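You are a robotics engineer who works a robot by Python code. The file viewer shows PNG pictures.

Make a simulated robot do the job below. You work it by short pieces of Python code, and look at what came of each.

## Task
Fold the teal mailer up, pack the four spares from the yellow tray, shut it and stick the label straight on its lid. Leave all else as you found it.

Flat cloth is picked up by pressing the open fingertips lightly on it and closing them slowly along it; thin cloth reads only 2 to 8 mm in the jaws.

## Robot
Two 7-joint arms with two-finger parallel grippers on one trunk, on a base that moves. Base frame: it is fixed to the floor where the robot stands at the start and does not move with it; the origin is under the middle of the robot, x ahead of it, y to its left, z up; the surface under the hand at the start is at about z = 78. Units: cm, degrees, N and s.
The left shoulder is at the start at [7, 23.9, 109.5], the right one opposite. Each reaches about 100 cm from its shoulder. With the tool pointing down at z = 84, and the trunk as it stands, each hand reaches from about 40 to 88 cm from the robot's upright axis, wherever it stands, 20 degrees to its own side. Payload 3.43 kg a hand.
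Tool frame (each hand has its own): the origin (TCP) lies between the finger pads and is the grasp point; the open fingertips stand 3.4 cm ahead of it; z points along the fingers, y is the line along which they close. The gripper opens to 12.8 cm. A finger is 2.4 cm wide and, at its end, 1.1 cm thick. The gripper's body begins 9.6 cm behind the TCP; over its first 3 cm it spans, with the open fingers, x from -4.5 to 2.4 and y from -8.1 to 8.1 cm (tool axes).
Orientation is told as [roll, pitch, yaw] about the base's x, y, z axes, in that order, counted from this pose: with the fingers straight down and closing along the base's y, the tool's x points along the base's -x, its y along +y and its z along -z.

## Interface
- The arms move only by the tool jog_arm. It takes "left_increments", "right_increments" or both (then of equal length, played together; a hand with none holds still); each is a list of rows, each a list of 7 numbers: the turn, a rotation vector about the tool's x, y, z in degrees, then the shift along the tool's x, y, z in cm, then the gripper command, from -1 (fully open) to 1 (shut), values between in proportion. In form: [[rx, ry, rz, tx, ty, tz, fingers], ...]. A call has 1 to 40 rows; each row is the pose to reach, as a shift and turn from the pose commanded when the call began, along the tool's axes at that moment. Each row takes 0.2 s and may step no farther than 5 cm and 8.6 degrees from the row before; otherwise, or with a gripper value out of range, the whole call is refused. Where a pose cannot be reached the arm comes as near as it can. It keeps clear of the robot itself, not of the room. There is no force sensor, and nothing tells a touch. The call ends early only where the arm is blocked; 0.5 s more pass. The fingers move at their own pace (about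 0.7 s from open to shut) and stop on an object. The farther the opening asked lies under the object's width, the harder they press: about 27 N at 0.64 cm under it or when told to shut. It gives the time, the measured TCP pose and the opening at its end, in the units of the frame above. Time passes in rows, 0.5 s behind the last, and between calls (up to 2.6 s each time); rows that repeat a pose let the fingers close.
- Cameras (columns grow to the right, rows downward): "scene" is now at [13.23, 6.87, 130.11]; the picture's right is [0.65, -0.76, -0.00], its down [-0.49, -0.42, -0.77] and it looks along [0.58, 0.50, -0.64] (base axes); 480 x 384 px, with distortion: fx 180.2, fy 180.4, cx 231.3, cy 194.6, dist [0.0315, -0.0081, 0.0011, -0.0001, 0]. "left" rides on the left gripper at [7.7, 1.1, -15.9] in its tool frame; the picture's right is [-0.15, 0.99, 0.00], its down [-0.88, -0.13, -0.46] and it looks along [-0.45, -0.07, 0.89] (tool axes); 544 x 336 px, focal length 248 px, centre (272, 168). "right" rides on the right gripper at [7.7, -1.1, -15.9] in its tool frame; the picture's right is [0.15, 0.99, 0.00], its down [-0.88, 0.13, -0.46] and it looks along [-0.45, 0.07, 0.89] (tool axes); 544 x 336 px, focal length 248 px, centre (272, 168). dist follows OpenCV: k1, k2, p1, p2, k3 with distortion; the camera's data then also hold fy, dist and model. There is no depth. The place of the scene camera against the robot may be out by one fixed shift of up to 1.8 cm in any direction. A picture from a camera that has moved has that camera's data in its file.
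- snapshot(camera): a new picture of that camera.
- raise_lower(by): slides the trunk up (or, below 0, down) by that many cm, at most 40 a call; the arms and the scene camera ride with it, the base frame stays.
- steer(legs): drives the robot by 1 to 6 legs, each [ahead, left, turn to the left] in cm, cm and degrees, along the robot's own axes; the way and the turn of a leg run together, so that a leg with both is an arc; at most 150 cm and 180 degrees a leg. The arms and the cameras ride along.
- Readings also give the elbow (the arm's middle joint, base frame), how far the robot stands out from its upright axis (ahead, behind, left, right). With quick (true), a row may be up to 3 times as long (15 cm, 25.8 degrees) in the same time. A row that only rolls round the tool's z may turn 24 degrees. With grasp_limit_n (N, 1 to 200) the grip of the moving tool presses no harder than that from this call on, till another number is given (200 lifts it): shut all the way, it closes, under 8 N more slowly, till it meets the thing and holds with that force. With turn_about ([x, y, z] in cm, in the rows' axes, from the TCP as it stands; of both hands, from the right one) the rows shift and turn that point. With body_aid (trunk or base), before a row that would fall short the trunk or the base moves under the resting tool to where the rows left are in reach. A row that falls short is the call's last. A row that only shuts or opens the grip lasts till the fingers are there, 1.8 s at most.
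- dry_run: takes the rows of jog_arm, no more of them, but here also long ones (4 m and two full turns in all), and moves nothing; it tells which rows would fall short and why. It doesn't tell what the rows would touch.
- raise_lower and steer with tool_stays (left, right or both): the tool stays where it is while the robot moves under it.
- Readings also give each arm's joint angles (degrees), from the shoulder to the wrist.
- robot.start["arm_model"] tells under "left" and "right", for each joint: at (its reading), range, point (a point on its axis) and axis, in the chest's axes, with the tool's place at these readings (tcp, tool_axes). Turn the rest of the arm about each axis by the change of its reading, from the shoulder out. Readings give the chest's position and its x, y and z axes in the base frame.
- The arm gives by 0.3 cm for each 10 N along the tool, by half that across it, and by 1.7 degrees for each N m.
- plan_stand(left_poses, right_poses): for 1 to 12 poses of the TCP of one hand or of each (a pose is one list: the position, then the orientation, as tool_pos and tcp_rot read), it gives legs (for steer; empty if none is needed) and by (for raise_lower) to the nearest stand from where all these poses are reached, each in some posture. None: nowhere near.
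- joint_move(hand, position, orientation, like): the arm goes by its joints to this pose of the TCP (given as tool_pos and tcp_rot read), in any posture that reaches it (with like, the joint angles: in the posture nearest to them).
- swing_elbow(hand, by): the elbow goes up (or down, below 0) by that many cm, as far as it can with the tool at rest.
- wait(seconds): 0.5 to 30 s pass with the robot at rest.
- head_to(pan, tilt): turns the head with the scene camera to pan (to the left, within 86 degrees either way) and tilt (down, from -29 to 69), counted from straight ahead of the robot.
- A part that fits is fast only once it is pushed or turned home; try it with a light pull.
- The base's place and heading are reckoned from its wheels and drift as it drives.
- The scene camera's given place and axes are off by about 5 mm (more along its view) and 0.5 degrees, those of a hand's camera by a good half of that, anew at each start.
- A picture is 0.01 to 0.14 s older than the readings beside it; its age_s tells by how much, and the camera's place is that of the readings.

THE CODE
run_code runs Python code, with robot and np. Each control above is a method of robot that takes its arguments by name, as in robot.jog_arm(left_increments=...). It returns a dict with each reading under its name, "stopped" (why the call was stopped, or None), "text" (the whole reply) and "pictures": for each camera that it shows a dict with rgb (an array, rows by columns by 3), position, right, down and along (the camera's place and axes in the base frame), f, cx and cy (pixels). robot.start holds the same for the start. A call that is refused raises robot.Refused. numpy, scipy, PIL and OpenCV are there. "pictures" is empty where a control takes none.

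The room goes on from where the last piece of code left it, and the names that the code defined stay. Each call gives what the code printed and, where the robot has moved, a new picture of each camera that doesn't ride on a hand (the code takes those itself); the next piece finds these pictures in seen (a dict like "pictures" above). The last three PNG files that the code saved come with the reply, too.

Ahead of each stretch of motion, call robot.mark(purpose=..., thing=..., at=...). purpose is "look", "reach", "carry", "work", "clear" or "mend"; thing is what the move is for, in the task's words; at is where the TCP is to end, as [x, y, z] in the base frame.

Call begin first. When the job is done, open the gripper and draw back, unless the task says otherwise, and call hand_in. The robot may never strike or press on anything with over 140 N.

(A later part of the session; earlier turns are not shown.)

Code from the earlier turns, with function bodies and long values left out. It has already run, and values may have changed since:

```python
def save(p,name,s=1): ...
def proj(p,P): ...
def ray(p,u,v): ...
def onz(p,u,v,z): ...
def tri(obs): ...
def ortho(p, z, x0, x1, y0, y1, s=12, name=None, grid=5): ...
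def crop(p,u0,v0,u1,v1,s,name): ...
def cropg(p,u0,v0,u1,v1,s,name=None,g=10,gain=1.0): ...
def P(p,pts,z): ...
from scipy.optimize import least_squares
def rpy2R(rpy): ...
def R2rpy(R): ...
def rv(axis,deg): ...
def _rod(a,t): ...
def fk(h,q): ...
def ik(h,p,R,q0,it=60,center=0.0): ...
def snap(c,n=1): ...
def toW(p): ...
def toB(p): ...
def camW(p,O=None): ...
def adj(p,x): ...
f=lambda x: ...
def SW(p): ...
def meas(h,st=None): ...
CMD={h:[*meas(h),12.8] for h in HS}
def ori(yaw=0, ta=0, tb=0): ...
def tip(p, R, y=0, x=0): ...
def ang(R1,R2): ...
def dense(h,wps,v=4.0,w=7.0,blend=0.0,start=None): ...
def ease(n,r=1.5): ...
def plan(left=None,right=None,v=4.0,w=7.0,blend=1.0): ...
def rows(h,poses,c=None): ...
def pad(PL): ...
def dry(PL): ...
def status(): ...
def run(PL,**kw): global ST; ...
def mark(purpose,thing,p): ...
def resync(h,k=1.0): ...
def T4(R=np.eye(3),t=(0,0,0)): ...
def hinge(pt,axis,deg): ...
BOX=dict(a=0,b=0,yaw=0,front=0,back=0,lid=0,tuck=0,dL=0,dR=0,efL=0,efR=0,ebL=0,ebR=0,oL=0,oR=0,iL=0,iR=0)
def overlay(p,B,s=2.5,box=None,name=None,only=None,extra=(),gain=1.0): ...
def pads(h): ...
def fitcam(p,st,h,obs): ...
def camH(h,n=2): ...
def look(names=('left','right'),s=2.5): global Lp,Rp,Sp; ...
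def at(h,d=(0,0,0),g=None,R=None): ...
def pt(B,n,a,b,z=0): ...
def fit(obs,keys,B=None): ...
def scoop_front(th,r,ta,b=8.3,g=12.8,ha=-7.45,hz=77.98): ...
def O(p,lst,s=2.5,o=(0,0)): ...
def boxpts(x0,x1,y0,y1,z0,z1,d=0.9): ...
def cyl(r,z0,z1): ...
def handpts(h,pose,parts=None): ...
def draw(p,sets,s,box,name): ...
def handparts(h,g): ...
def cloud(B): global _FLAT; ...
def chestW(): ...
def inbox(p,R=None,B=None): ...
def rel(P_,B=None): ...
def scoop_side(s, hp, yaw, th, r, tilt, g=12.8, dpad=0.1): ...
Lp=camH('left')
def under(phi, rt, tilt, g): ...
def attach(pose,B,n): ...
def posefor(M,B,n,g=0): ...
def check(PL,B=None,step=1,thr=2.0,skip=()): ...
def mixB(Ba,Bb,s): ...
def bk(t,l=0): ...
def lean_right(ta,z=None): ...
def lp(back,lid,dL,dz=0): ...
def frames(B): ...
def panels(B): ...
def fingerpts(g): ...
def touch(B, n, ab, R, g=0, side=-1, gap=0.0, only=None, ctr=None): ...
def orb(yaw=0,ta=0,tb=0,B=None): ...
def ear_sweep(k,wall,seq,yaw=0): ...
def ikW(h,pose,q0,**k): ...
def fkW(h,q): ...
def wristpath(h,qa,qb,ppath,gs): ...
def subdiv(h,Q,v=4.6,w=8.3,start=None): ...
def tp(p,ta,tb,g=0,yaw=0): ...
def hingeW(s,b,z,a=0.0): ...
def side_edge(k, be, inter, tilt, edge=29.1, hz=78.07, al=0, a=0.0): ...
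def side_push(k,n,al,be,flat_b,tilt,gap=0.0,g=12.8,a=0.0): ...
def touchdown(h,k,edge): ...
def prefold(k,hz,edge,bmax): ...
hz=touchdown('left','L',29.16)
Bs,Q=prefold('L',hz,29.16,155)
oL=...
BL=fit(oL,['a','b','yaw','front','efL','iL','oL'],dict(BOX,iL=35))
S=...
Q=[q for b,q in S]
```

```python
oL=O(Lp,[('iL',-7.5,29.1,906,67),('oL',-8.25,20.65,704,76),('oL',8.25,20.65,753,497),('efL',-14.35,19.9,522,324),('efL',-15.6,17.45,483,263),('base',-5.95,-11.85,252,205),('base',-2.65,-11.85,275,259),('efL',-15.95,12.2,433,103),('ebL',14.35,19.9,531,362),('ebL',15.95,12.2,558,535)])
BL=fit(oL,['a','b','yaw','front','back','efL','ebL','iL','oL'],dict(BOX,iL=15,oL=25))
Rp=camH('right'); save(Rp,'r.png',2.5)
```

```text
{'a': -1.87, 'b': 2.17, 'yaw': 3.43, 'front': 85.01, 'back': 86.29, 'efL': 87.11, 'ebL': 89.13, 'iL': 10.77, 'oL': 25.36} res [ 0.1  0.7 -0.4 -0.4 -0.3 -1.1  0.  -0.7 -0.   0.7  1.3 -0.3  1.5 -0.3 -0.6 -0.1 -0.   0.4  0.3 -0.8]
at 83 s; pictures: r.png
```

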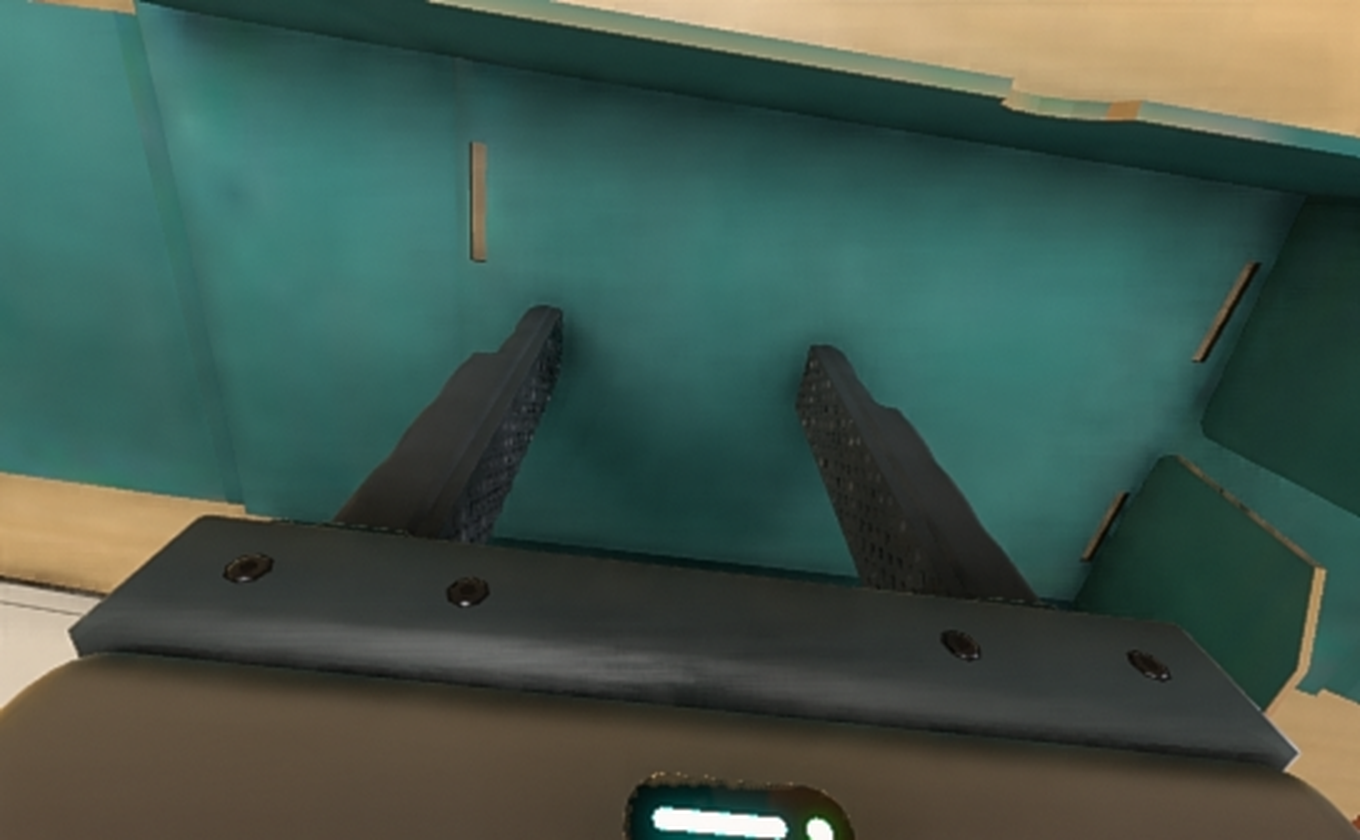

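```python
BOX.update(a=-1.88,b=2.15,yaw=3.4,front=85,back=86.5,efL=87,ebL=89.5,oL=25.4,iL=10.8)
def raise_side(k):
    return [side_push(k,'i',al,be,fb,t,0.0,g) for al,be,fb,t,g in ((37,13,26.2,28,12.8),(52,19,25.6,30,11),(67,26,25.3,31,9),(80,33,25.1,32,7),(88,42,25.0,32,5),(90,54,24.8,32,3.2),(90,64,24.5,31,2.0))]
S=raise_side('L'); Bs=[b for b,q in S]; Q=[q for b,q in S]
for q in Q: print(rel(q[0]+q[1]@[0,q[2]/2,3.4]),end=' ')
check({'left':Q},Bs,skip=('l.iL',))
if 'every row' in dry({'left':subdiv('left',Q)})['text']:
    mark('work','teal mailer: left side wall',Q[-1][0])
    run({'left':subdiv('left',Q)}); look(('left','right')); overlay(Sp,Bs[-1],6,(85,110,295,265),'a.png',gain=1.3)
```

```text
[ 0.   22.7  87.28] [ 0.   19.3  89.28] [-0.   15.64 90.4 ] [-0.   12.39 90.46] [-0.   10.2  89.91] [-0.    9.35 89.11] [-0.    9.24 88.42] end q {'left': (array([ 108,   49, -110,  119,  111,  -50,   64]), array([-19.,  54., 118.]))}
8 rows; every row is in reach
["left joints allow a turn about the tool's z of: [240.0, -130.0]"]
left p [-2.43 12.08 91.7 ] err [ 0.05 -0.19 -0.15] rot err [0.4 0.1 0. ] w 1.96 q [ 110   48 -111  120  111  -50   66] elb [-19.  53. 119.]
right p [-1.9  -2.86 81.68] err [-0.1   0.29  0.68] rot err [ 0.  0. -0.] w 8.01 q [ 84  21 -88 108 -96  91 -95] elb [ -7. -37. 105.]
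t 85.4 chest z 109.41
at 85 s; pictures: scene, l.png, r.png, a.png
```

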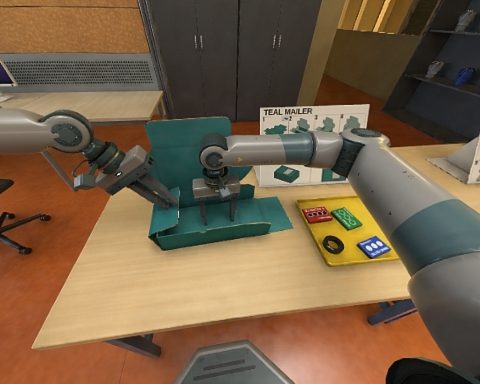

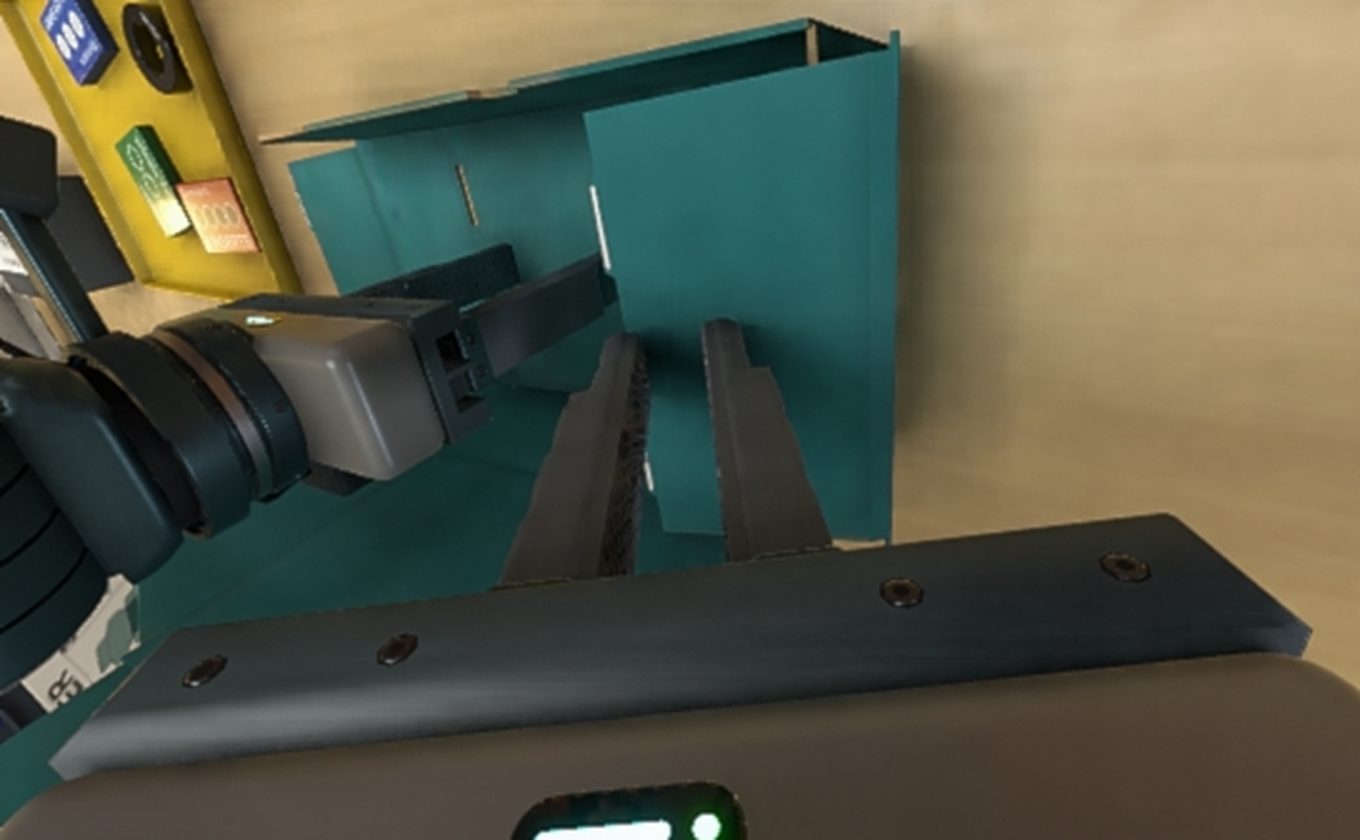

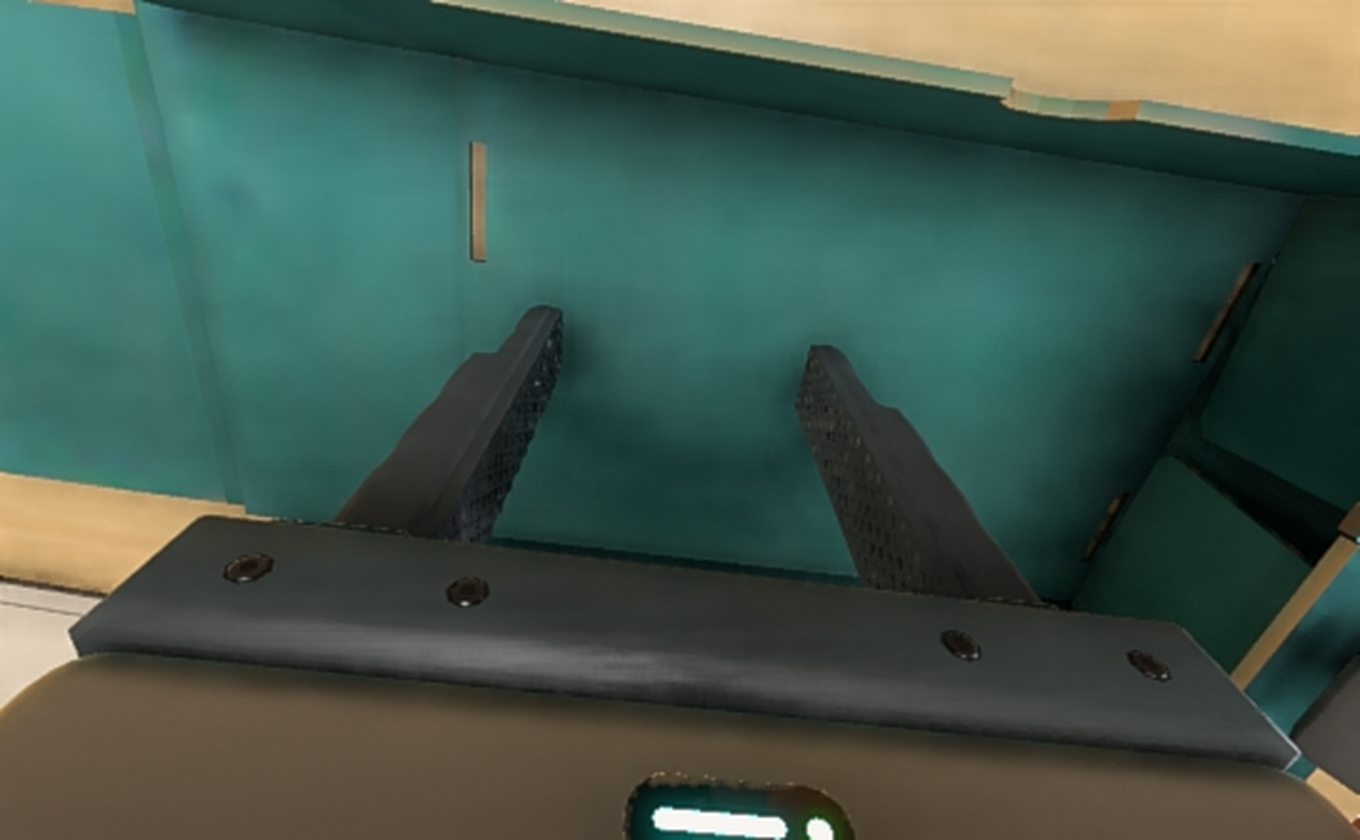

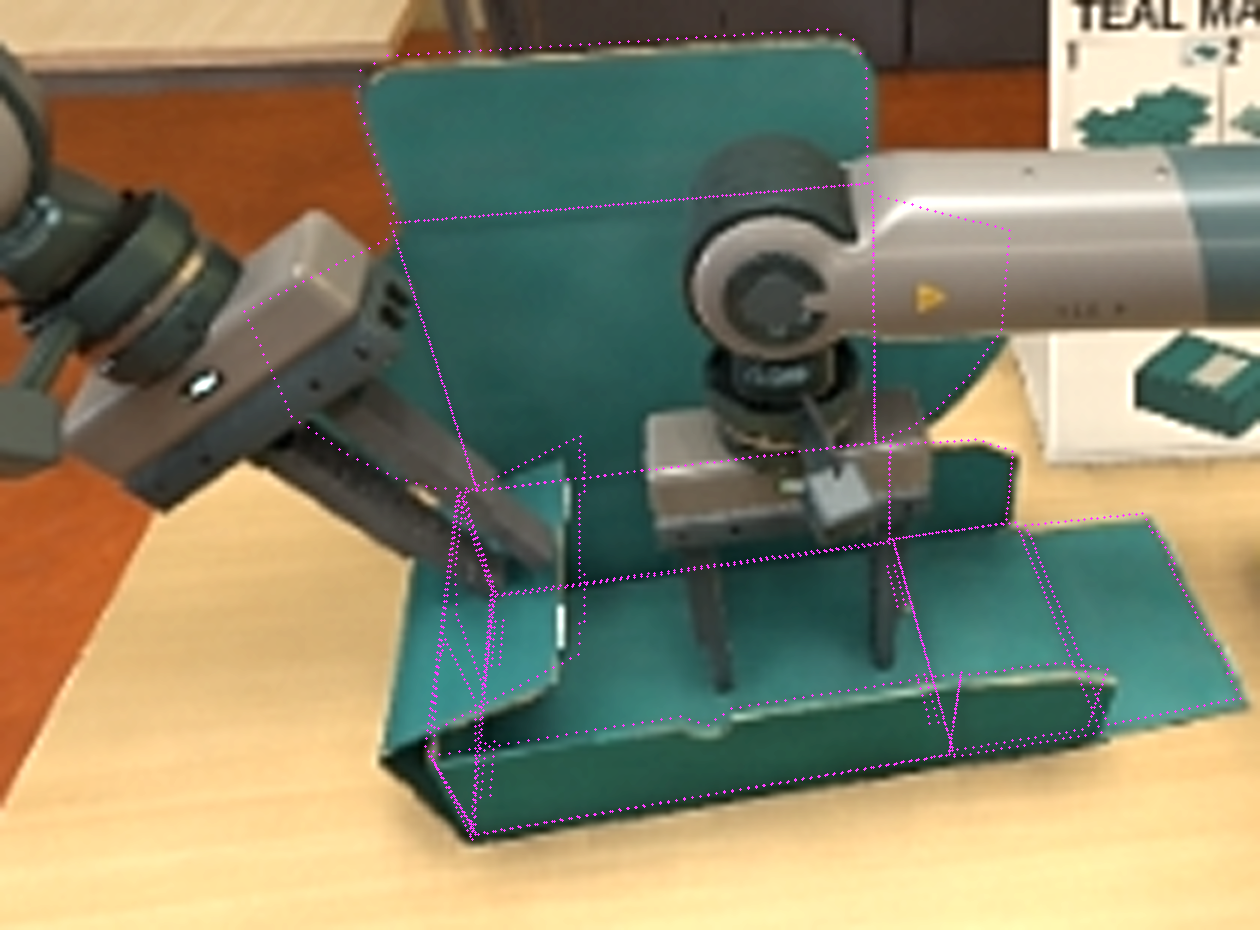

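```python
oL=[(p,n,a,b,u,v) for p,n,a,b,u,v in O(Lp,[('iL',-7.5,29.1,584,113),('iL',7.5,29.1,663,531),('oL',-8.25,20.65,896,31),('iL',-7.85,21.2,868,53),('iL',7.85,21.2,874,539),('base',-5.95,-11.85,459,165),('base',-2.65,-11.85,477,224),('front',-16.15,12.2,808,19),('iR',-7.5,-29.1,289,164)])]
def fit(obs,keys,B=None,zs=None):
    B=dict(B or BOX)
    def f(x):
        B.update(dict(zip(keys,map(float,x))));F=frames(B)
        return np.concatenate([proj(o[0],(F[o[1]]@np.array([o[2],o[3],0 if zs is None else zs[i],1.]))[:3])-[o[4],o[5]] for i,o in enumerate(obs)])
    s=least_squares(f,[B.get(k,0) for k in keys]);r=f(s.x)
    print({k:round(B[k],2) for k in keys},'res',np.round(r,1));return B
BL=fit(oL,['a','b','front','oL','iL'],dict(BOX,oL=75,iL=85),zs=[-0.2,-0.2,-0.1,-0.2,-0.2,0,0,-0.2,0])
for nm,q in (('strip',pt(BL,'iL',0,21.2)),('edge',pt(BL,'iL',0,29.1))): print(nm,rel(q))
p,R=meas('left'); print('outer tip',rel(p+R@[0,1,3.4]),'inner',rel(p+R@[0,-1,3.4]))
overlay(Lp,BL,3,(150,0,420,260),'a.png',gain=1.3,extra=pads('left'))
```

```text
{'a': -2.02, 'b': 2.28, 'front': 85.2, 'oL': 76.91, 'iL': 84.29} res [ 0.1  0.7  0.9  0.  -2.9 -0.   2.  -0.7  0.2  1.   0.5 -0.3 -0.1 -0.7 -0.3  0.   0.6 -0.8]
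strip [-0.14 14.15 86.59]
edge [-0.14  6.67 89.14]
outer tip [ 0.03  9.07 88.26] inner [ 0.03  7.35 89.28]
at 85 s; pictures: a.png
```

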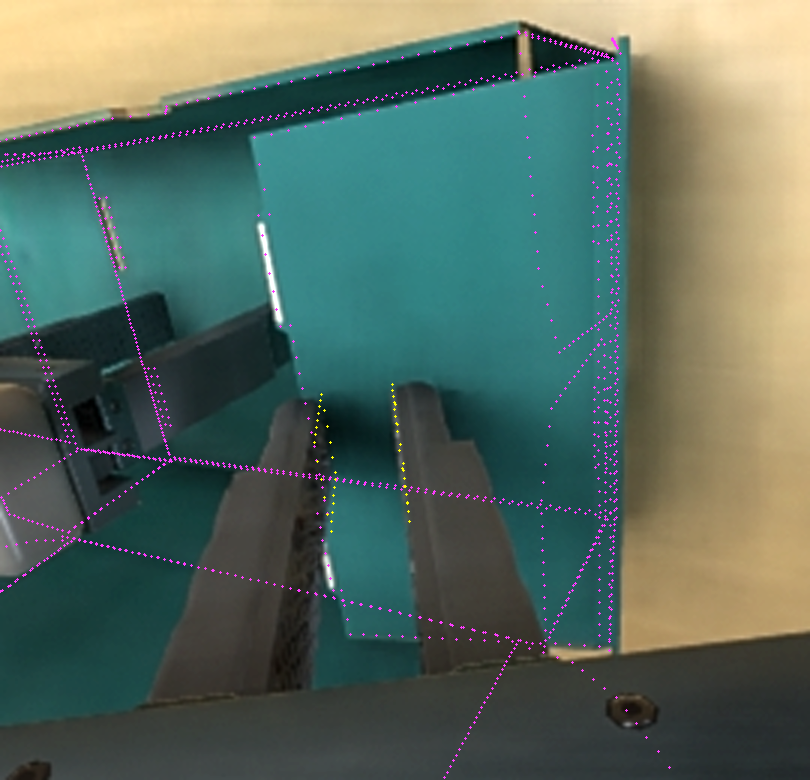

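```python
BOX.update(a=-1.95,b=2.2,oL=77,iL=84)
def two(k,inner,outer=None,tilt=None,w=None,a=0.0):
    s=1 if k=='L' else -1; inner=np.array(inner,float)
    if outer is None: outer=inner+w*np.array([np.cos(np.radians(tilt)),-np.sin(np.radians(tilt))])
    d=np.array(outer,float)-inner; w=np.linalg.norm(d); tilt=np.degrees(np.arctan2(-d[1],d[0])) if w>0.05 else tilt
    m=(inner+outer)/2; R=orb(0,0,-s*tilt); return [tip(inbox([a,s*m[0],m[1]]),R),R,w]
def lagg(h,Q):
    g=[CMD[h][2]]+[q[2] for q in Q]; return [[q[0],q[1],g[i]] for i,q in enumerate(Q)]+[list(Q[-1])]
c0=rel(CMD['left'][0]+CMD['left'][1]@[0,1,3.4]); print(c0)
I0=np.array([c0[1]-0.05,c0[2]])
Q=[two('L',I0+[-0.85,0.4],tilt=25,w=0.9),two('L',I0+[0,0.05],tilt=18,w=0.02),two('L',I0+[0,0.08],tilt=11,w=0.6),two('L',I0+[0,0.08],tilt=9,w=2.6),two('L',I0+[-0.05,0.08],tilt=9,w=4.8),
   two('L',I0+[-0.1,0.05],tilt=11,w=6.6),two('L',I0+[-0.2,-0.05],tilt=18,w=7.3),two('L',I0+[-0.6,-0.3],tilt=25,w=7.4),two('L',(7.7,87.6),(13.9,84.0)),two('L',(6.9,86.9),(12.95,83.5)),two('L',(6.85,85.3),(12.8,82.8))]
Q=lagg('left',Q)
check({'left':Q},[dict(BOX,oL=77,iL=84)]*9+[dict(BOX,oL=88,iL=100)],skip=('l.iL',))
if 'every row' in dry({'left':subdiv('left',Q)})['text']:
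    mark('work','teal mailer: left roll-over panel',Q[-1][0])
    run({'left':subdiv('left',Q)}); look(('left','right')); overlay(Sp,dict(BOX,oL=89,iL=106),6,(85,110,295,265),'a.png',gain=1.3)
```

```text
[ 0.07  9.19 88.42]
8 l.f+-oL 0.2
9 l.f+-ebL 0.8; l.f+-efL 0.5; l.f+-oL 0.5
10 l.f+-ebL 0.8; l.f+-efL 0.4; l.f+-oL 0.4
11 l.f+-ebL 0.5; l.f+-efL 0.2; l.f+-oL 0.2
end q {'left': (array([ 109,   45, -116,  119,  104,  -51,   69]), array([-17.,  52., 119.]))}
12 rows; every row is in reach
["left joints allow a turn about the tool's z of: [240.0, -120.0]"]
left p [-2.58 13.37 87.18] err [ 0.03  0.05 -0.  ] rot err [ 0.1 -0.1  0.2] w 6.52 q [ 108   45 -115  120  103  -52   70] elb [-18.  52. 118.]
right p [-1.9  -2.86 81.68] err [-0.1   0.29  0.68] rot err [ 0.  0. -0.] w 8.01 q [ 84  21 -89 108 -96  91 -95] elb [ -7. -37. 105.]
t 88.2 chest z 109.69
at 88 s; pictures: scene, l.png, r.png, a.png
```

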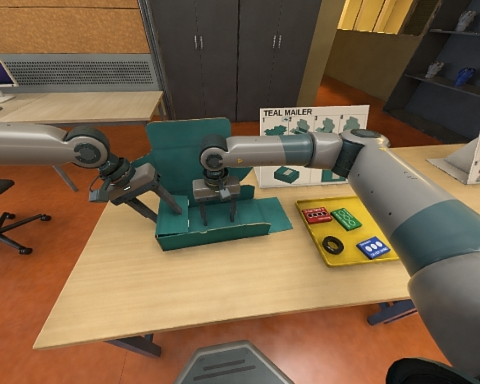

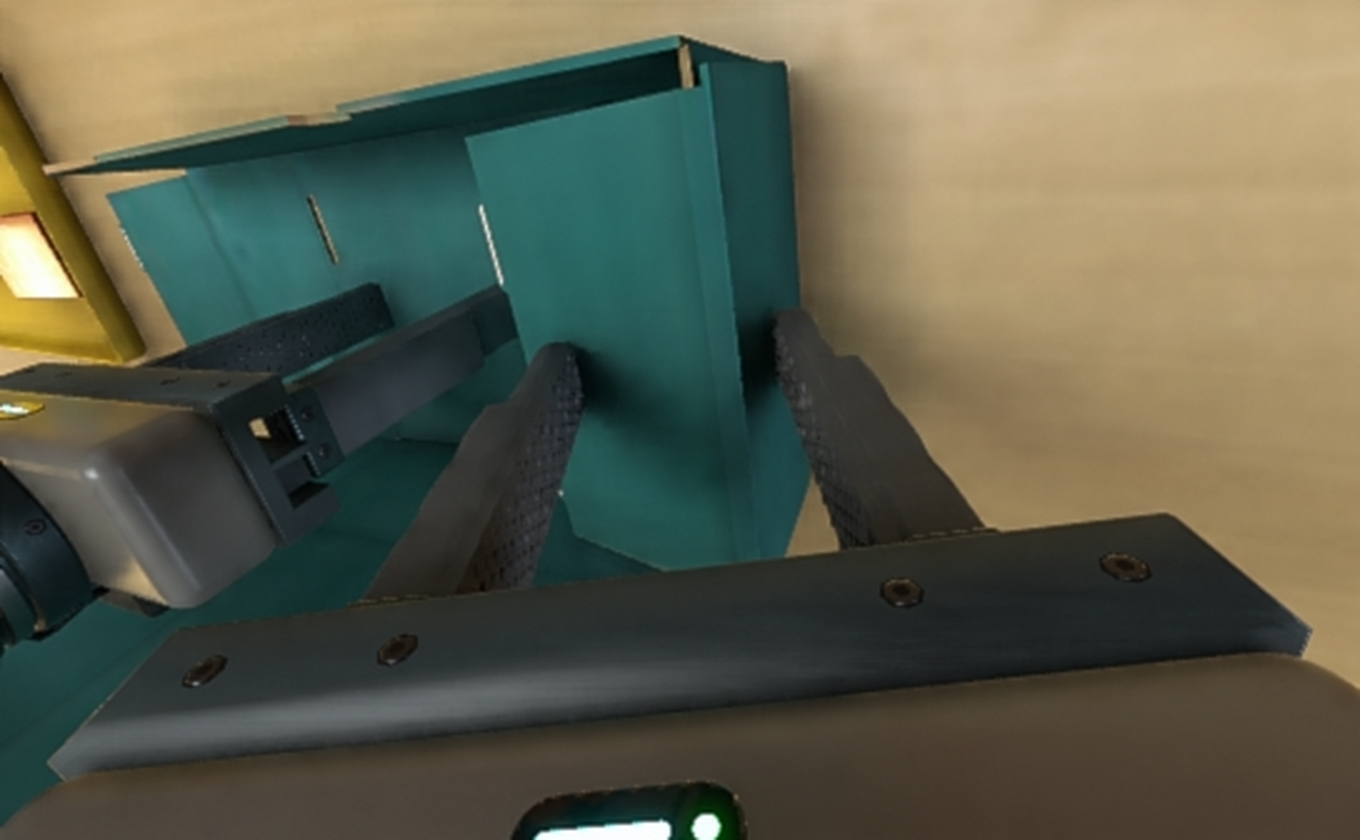

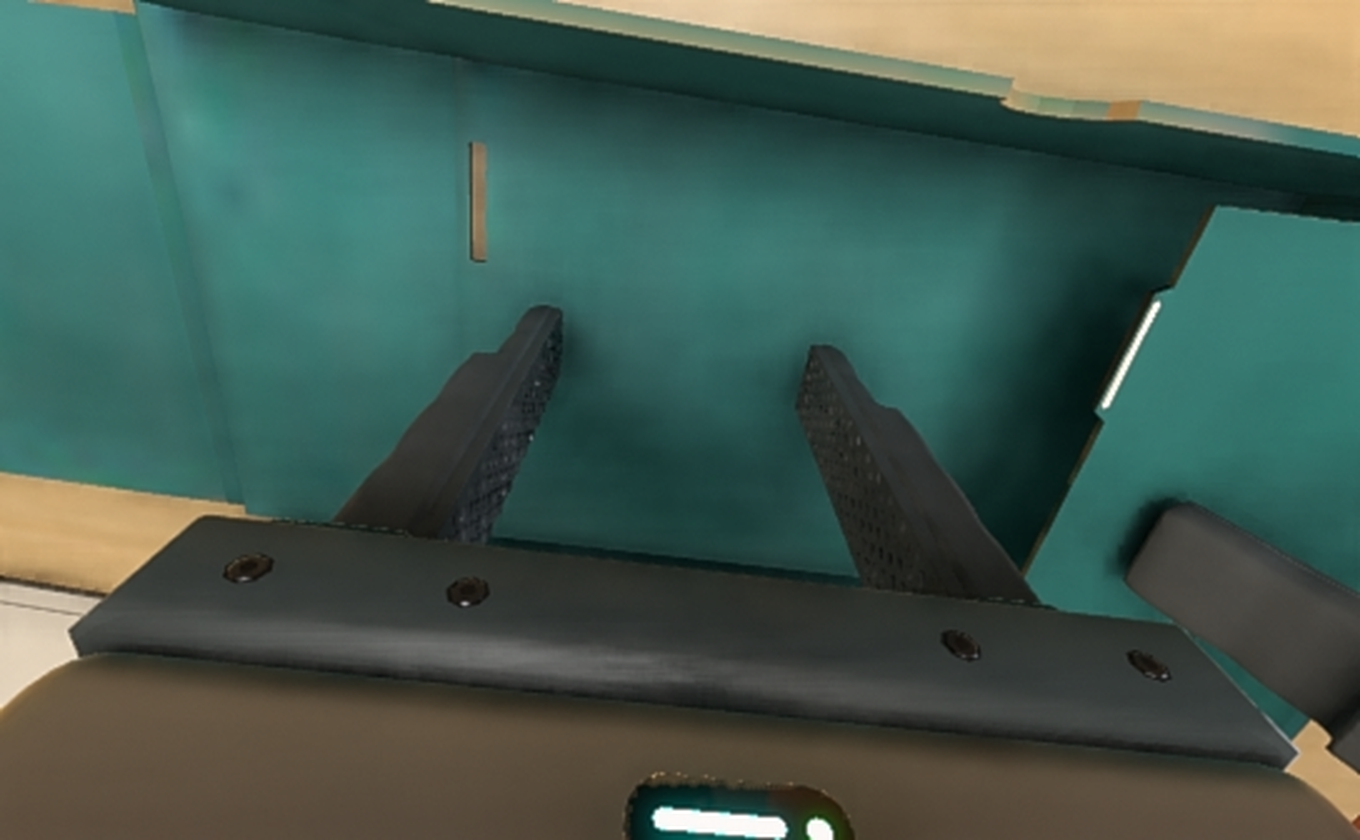

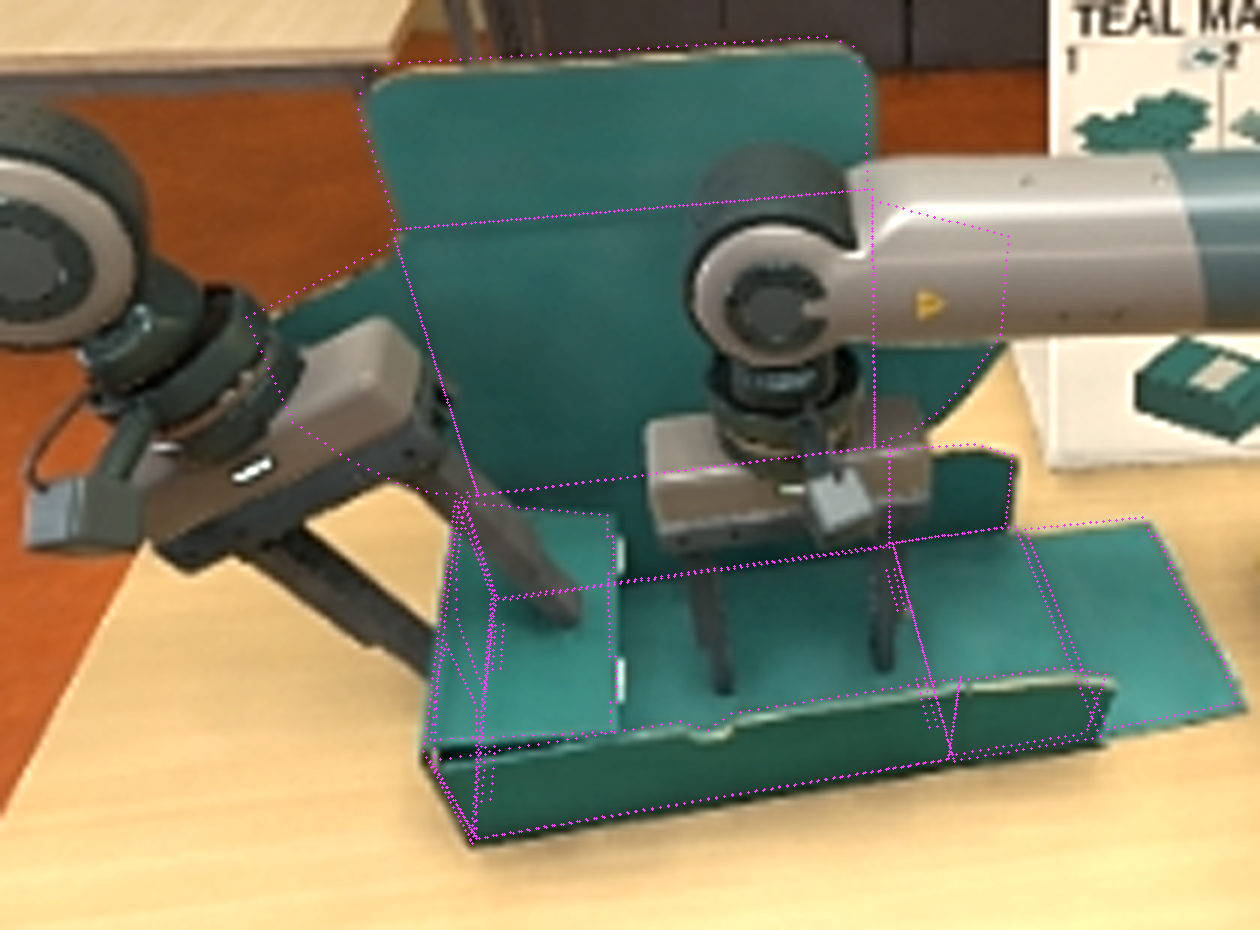

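```python
def roll_down(k,h):
    return lagg(h,[two(k,(7.3,83.9),(12.8,82.2)),two(k,(8.2,82.7),(12.8,81.7)),two(k,(9.3,81.8),(12.78,81.35)),two(k,(10.4,81.35),(12.75,81.2)),two(k,(11.2,81.2),(12.7,81.17)),two(k,(11.65,81.2),(12.65,81.2))])
Q=roll_down('L','left'); Q[-1][2]=0.0; Q.append(list(Q[-1]))
run({'left':subdiv('left',Q)}); look(('left','right')); cropg(Rp,400,60,544,260,6,'a.png',gain=1.8)
```

```text
["left joints allow a turn about the tool's z of: [250.0, -100.0]"]
left p [-2.65 13.86 85.07] err [ 0.02 -0.47  0.47] rot err [-1.2 -0.5 -0.3] w 2.22 q [ 112   32 -121  117   99  -64   81] elb [-13.  44. 123.]
right p [-1.91 -2.86 81.68] err [-0.11  0.28  0.68] rot err [ 0.  -0.1 -0. ] w 8.01 q [ 84  21 -89 108 -96  91 -95] elb [ -7. -36. 105.]
t 90.0 chest z 109.52
at 90 s; pictures: scene, l.png, r.png, a.png
```

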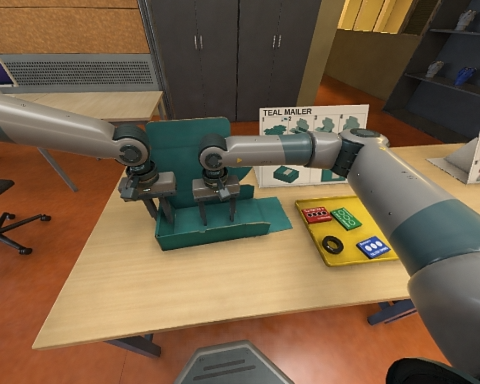

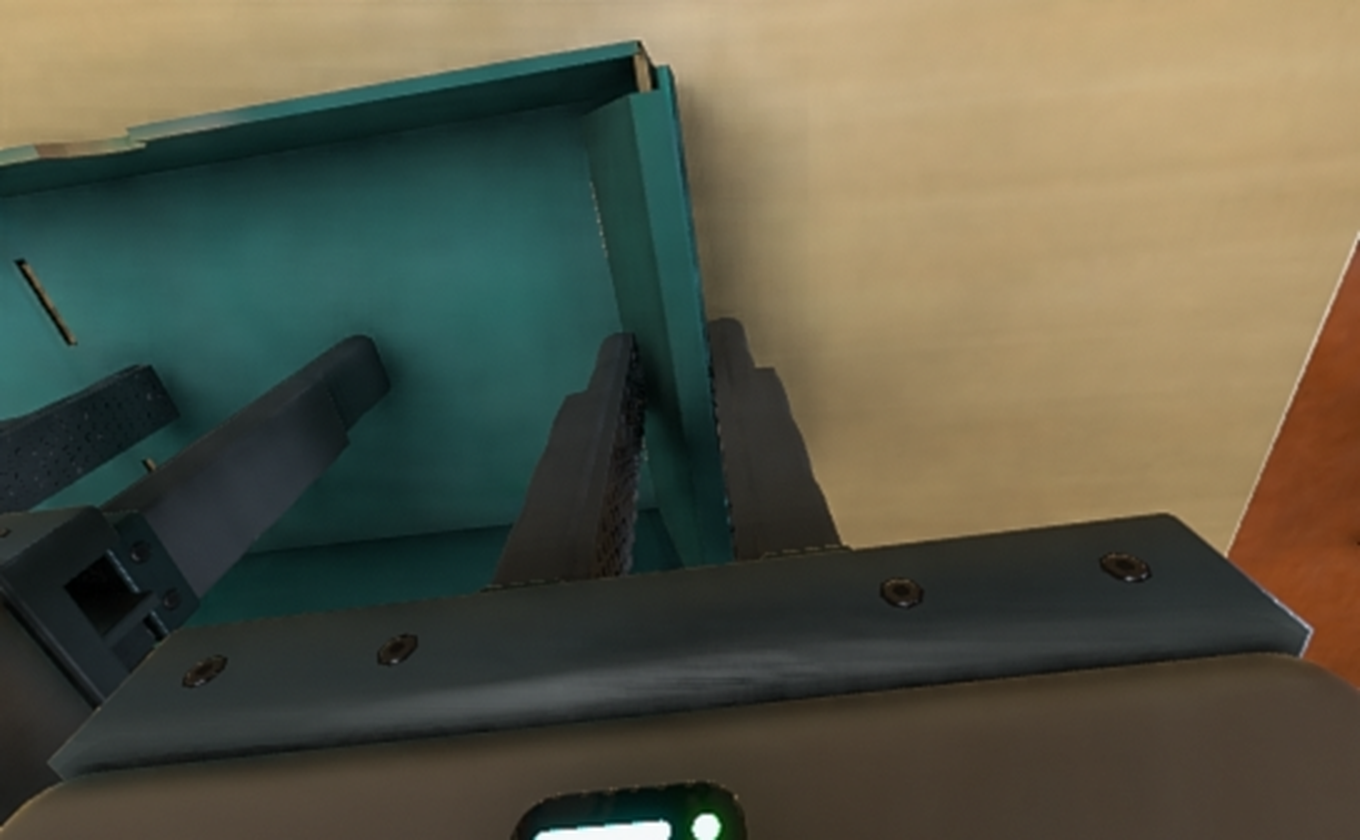

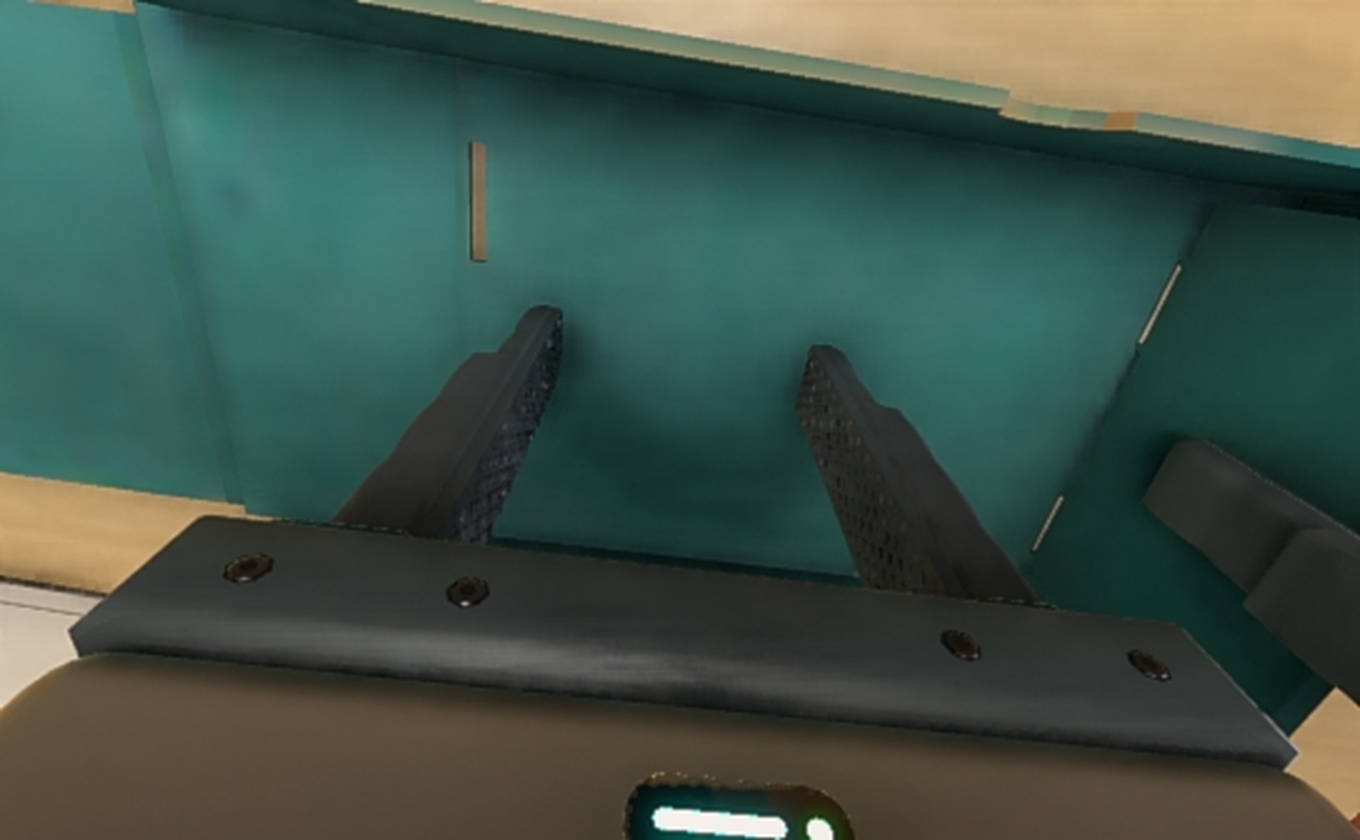

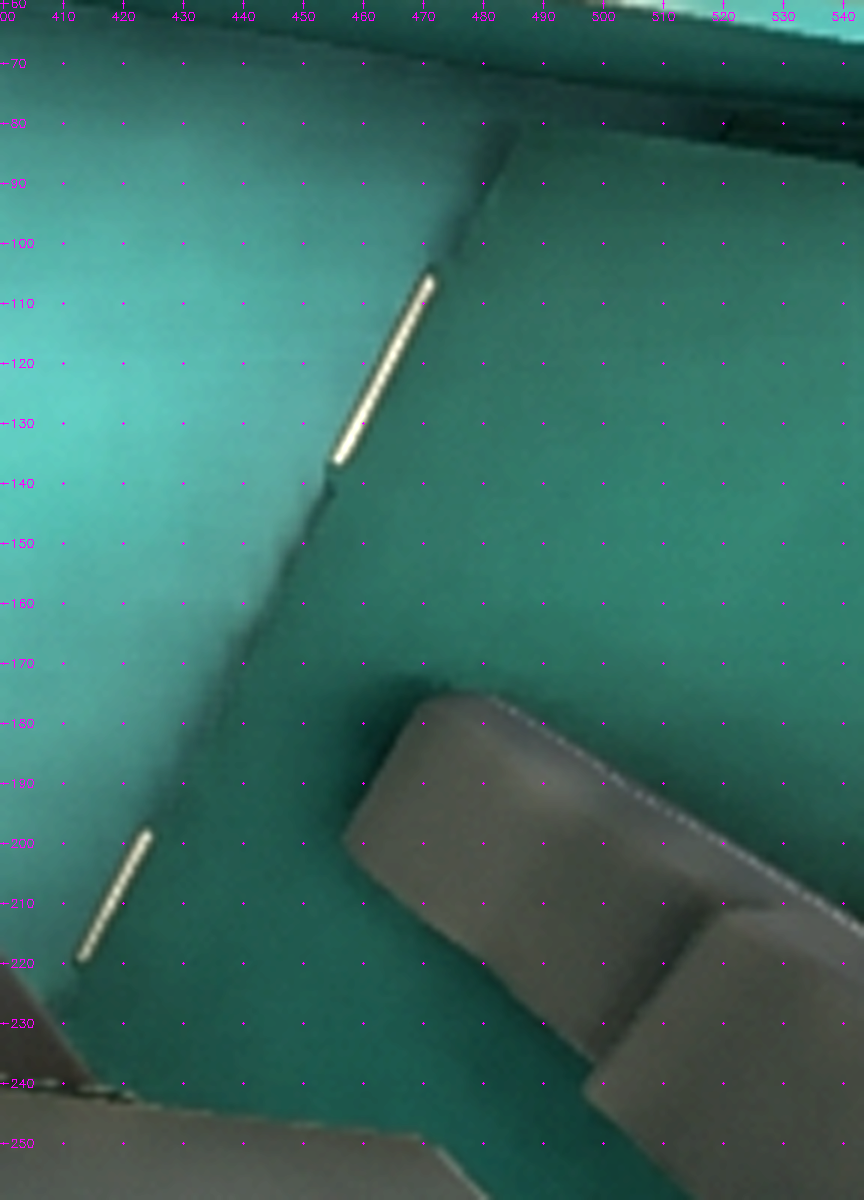

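```python
Q=[two('L',(9.9,81.5),(12.85,81.5)),two('L',(9.45,80.3),(12.85,80.3)),two('L',(9.2,79.15),(12.85,79.15)),two('L',(9.2,79.0),(12.8,79.0))]
Q2=[two('L',(9.9,79.0),(12.75,79.0)),two('L',(10.7,79.03),(12.7,79.03)),two('L',(11.4,79.05),(12.7,79.05)),two('L',(11.7,79.05),(12.65,79.05))]
for q,g in zip(Q2,(3.2,1.8,0.5,0)): q[2]=g
mark('work','teal mailer: left roll-over tabs',Q2[-1][0])
run({'left':Q+Q2+[list(Q2[-1])]}); look(('left','right')); cropg(Rp,400,60,544,260,6,'a.png',gain=1.8)
```

```text
["left joints allow a turn about the tool's z of: [250.0, -90.0]"]
left p [-2.55 14.34 82.6 ] err [ 0.13 -0.02  0.15] rot err [ 0.  -0.1 -0.2] w 0.87 q [ 111   31 -123  117   97  -63   82] elb [-12.  43. 121.]
right p [-1.9  -2.87 81.68] err [-0.1   0.28  0.68] rot err [ 0.  -0.1 -0. ] w 8.02 q [ 84  21 -89 108 -96  91 -95] elb [ -7. -37. 105.]
t 92.6 chest z 109.49
at 93 s; pictures: scene, l.png, r.png, a.png
```

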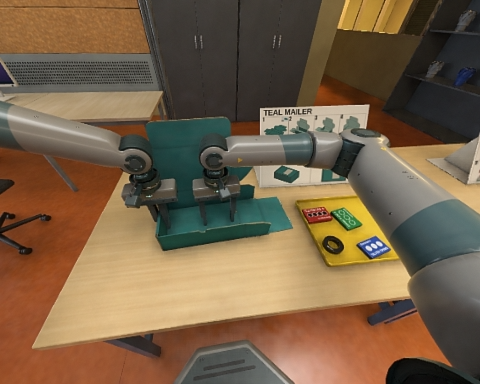

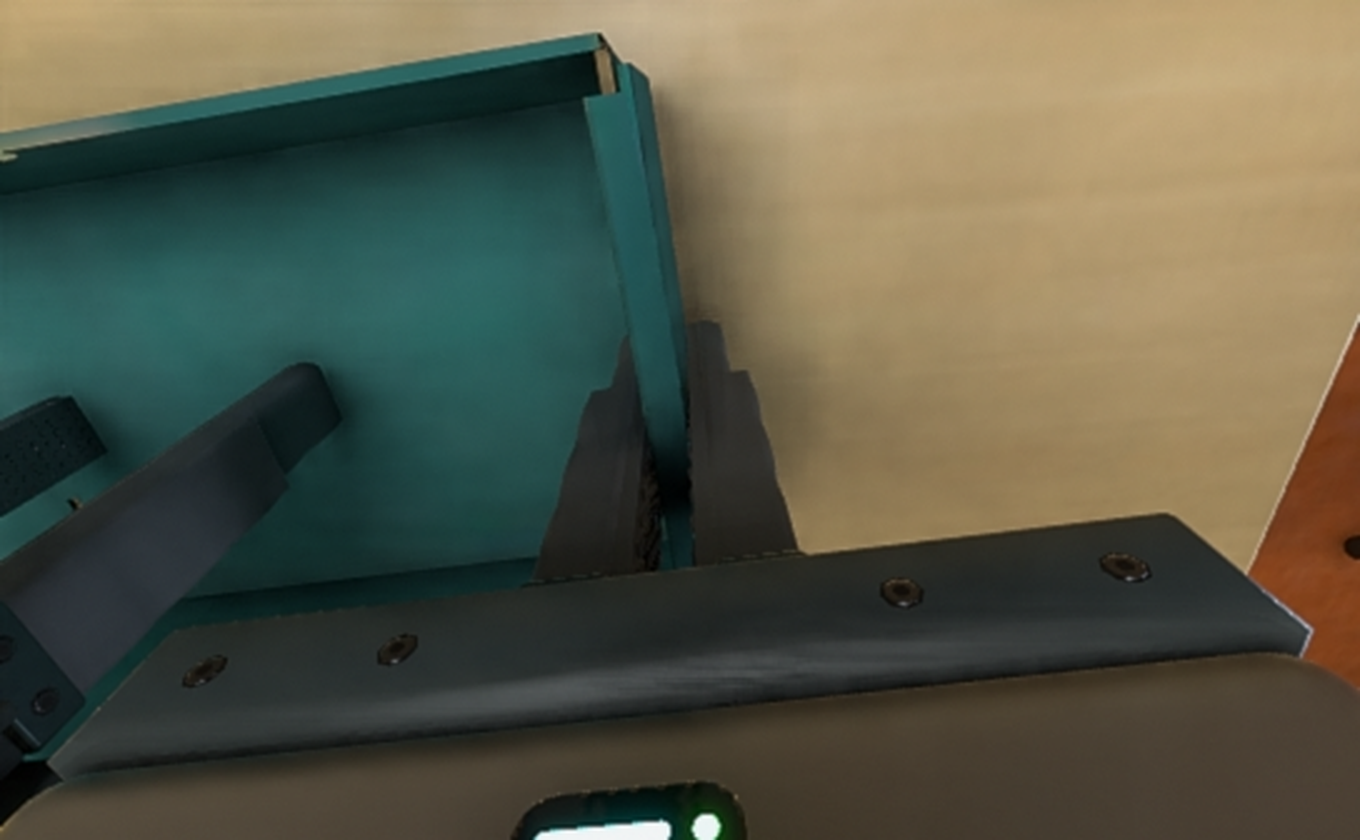

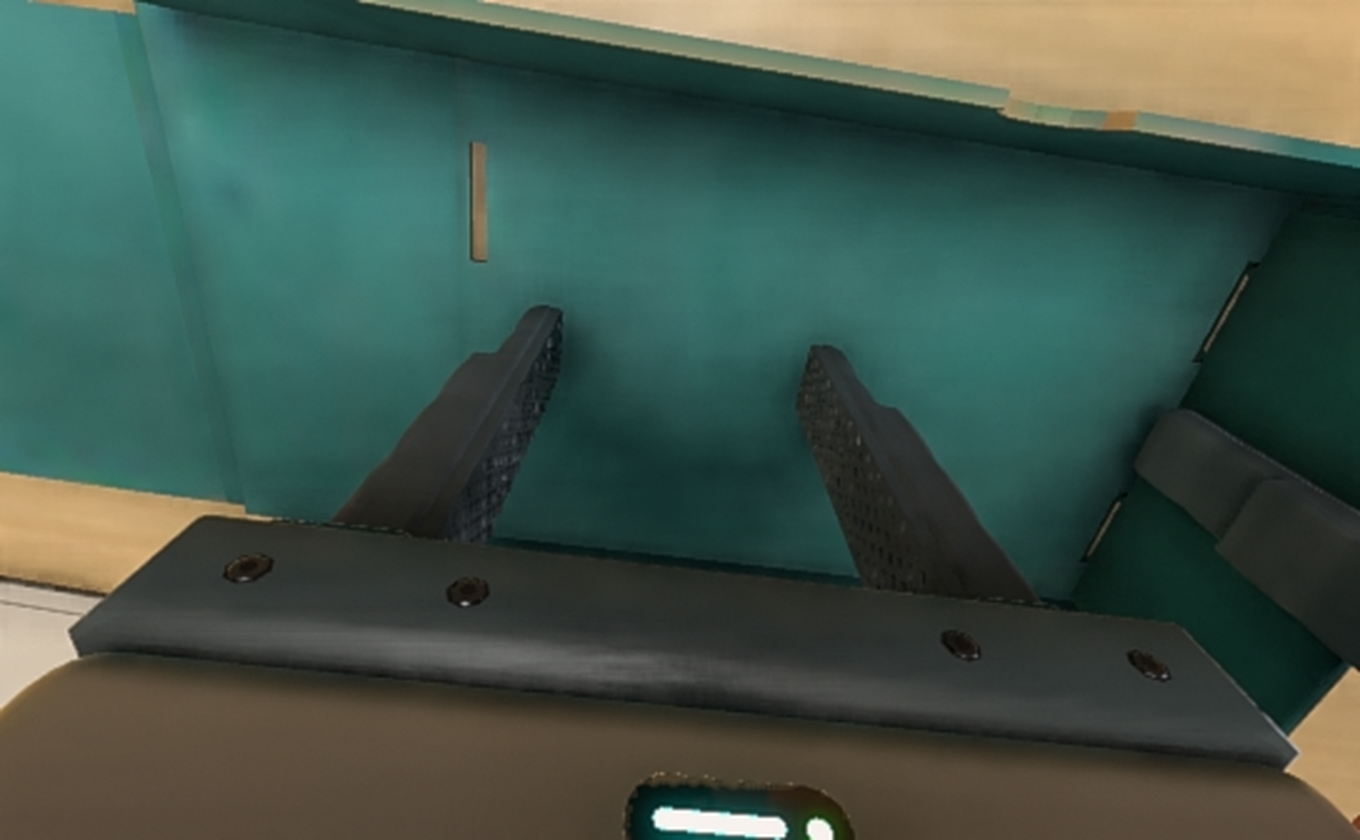

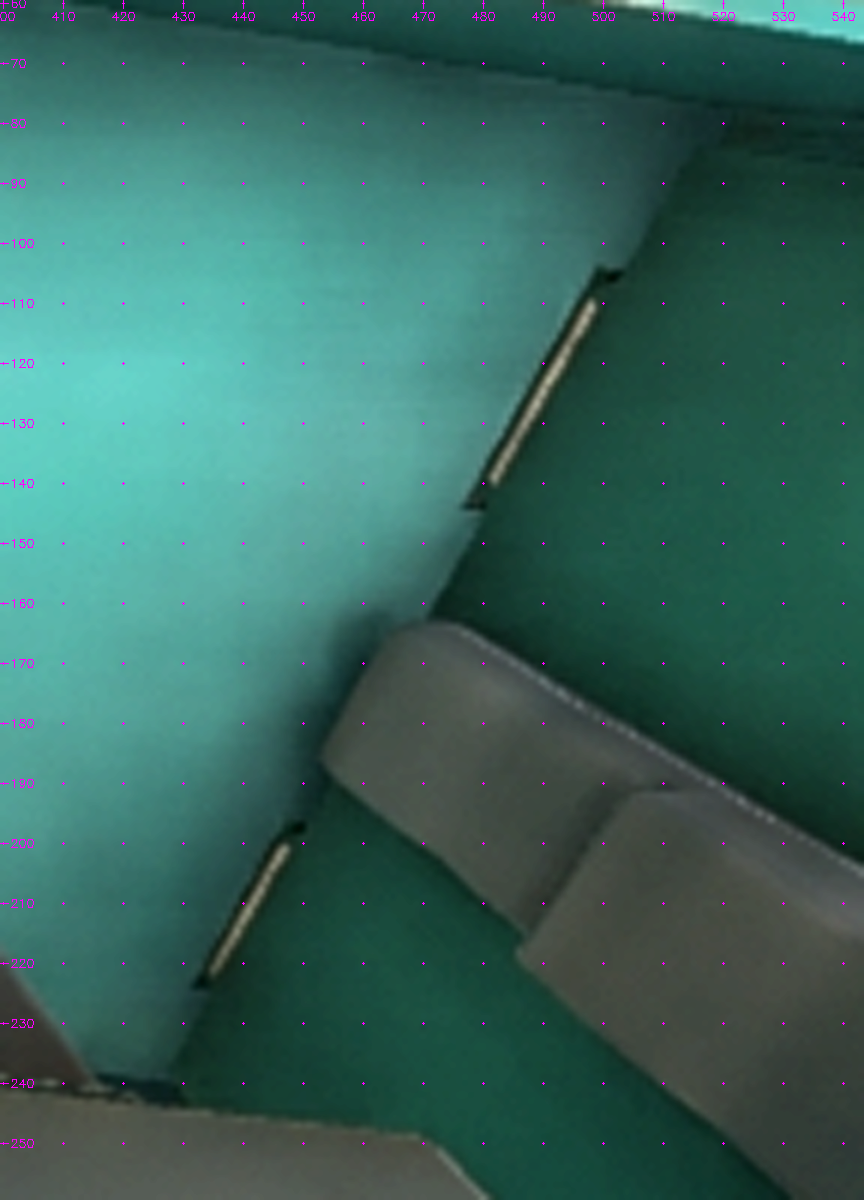

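```python
oR=O(Rp,[('base',-5.95,-11.85,479,142),('base',-2.65,-11.85,479,261),('base',-5.95,11.62,1248,261),('base',-2.65,11.62,1192,360),('base',2.65,11.62,1118,492),('base',5.95,11.62,1080,561),('front',-16.15,-1.18,1003,103),('oR',8.25,-20.65,246,516)])
BR=fit(oR,['a','b','yaw','front'])
BOX.update(a=-1.95,b=2.25,yaw=3.4,oL=90,iL=180,efL=90,ebL=90,front=86,back=87)
seq=[(0,6.3,2.3,8,47,1.0),(5,6.3,2.3,8,47,0),(28,6.0,2.3,8,46,0),(50,5.8,2.2,9,41,0),(72,5.5,2.0,11,35,0),(95,5.3,1.9,13,28,0),(117,5.3,1.8,15,22,0),(131,5.3,1.8,15,18,0),(135,5.3,1.8,15,18,0)]
Bs,Q=ear_sweep('R','b',seq)
for q in Q[:3]: print(rel(q[0]+q[1]@[0,0,3.4]))
APP=plan(right=[(CMD['right'][0]+[0,-0.5,3],None,7),tuple(tp([1,-19,81.5],4,22,0)),tuple(tp([5.5,-23.5,81.2],8,42,0)),tuple(tp([10.6,-23,81],8,47,0)),tuple(Q[0])+(2.0,)],blend=0.7)['right']
PL={'right':APP+Q[1:]}
check(PL,[BOX]*len(APP)+Bs[1:],skip=('base',),thr=3); dry(PL);
```

```text
{'a': -2.02, 'b': 2.22, 'yaw': 3.06, 'front': 85.67} res [ 0.7  1.   0.9 -0.6 -0.6  0.4 -0.2  0.   0.1 -0.4 -0.1 -0.5 -0.8 -0.3  1.  -1.7]
[ 11.07 -18.5   80.36]
[  9.36 -18.62  80.45]
[  6.68 -18.17  80.59]
8 r.body-CARD 2.1
9 r.body-CARD 1.0
10 r.body-CARD 0.8
11 r.body-CARD 0.8
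12 r.f+-ebR 0.1; r.f--ebR 0.3; r.body-CARD 2.5
13 r.f+-ebR 0.1; r.f--ebR 0.4
14 r.f+-ebR 0.2; r.f--ebR 0.5; r.body-dR 2.8
15 r.f+-ebR 0.2; r.f--ebR 0.6
16 r.f+-ebR 0.1; r.f--ebR 0.7
17 r.f+-ebR 0.1; r.f--ebR 0.7
18 r.f+-ebR 0.1; r.f--ebR 0.6
19 r.f+-ebR 0.0; r.f--ebR 0.6
end q {'right': (array([  80,   38,  -84,  120, -109,   73,  -98]), array([-12., -48., 103.]))}
20 rows; every row is in reach
at 93 s; pictures: scene
```

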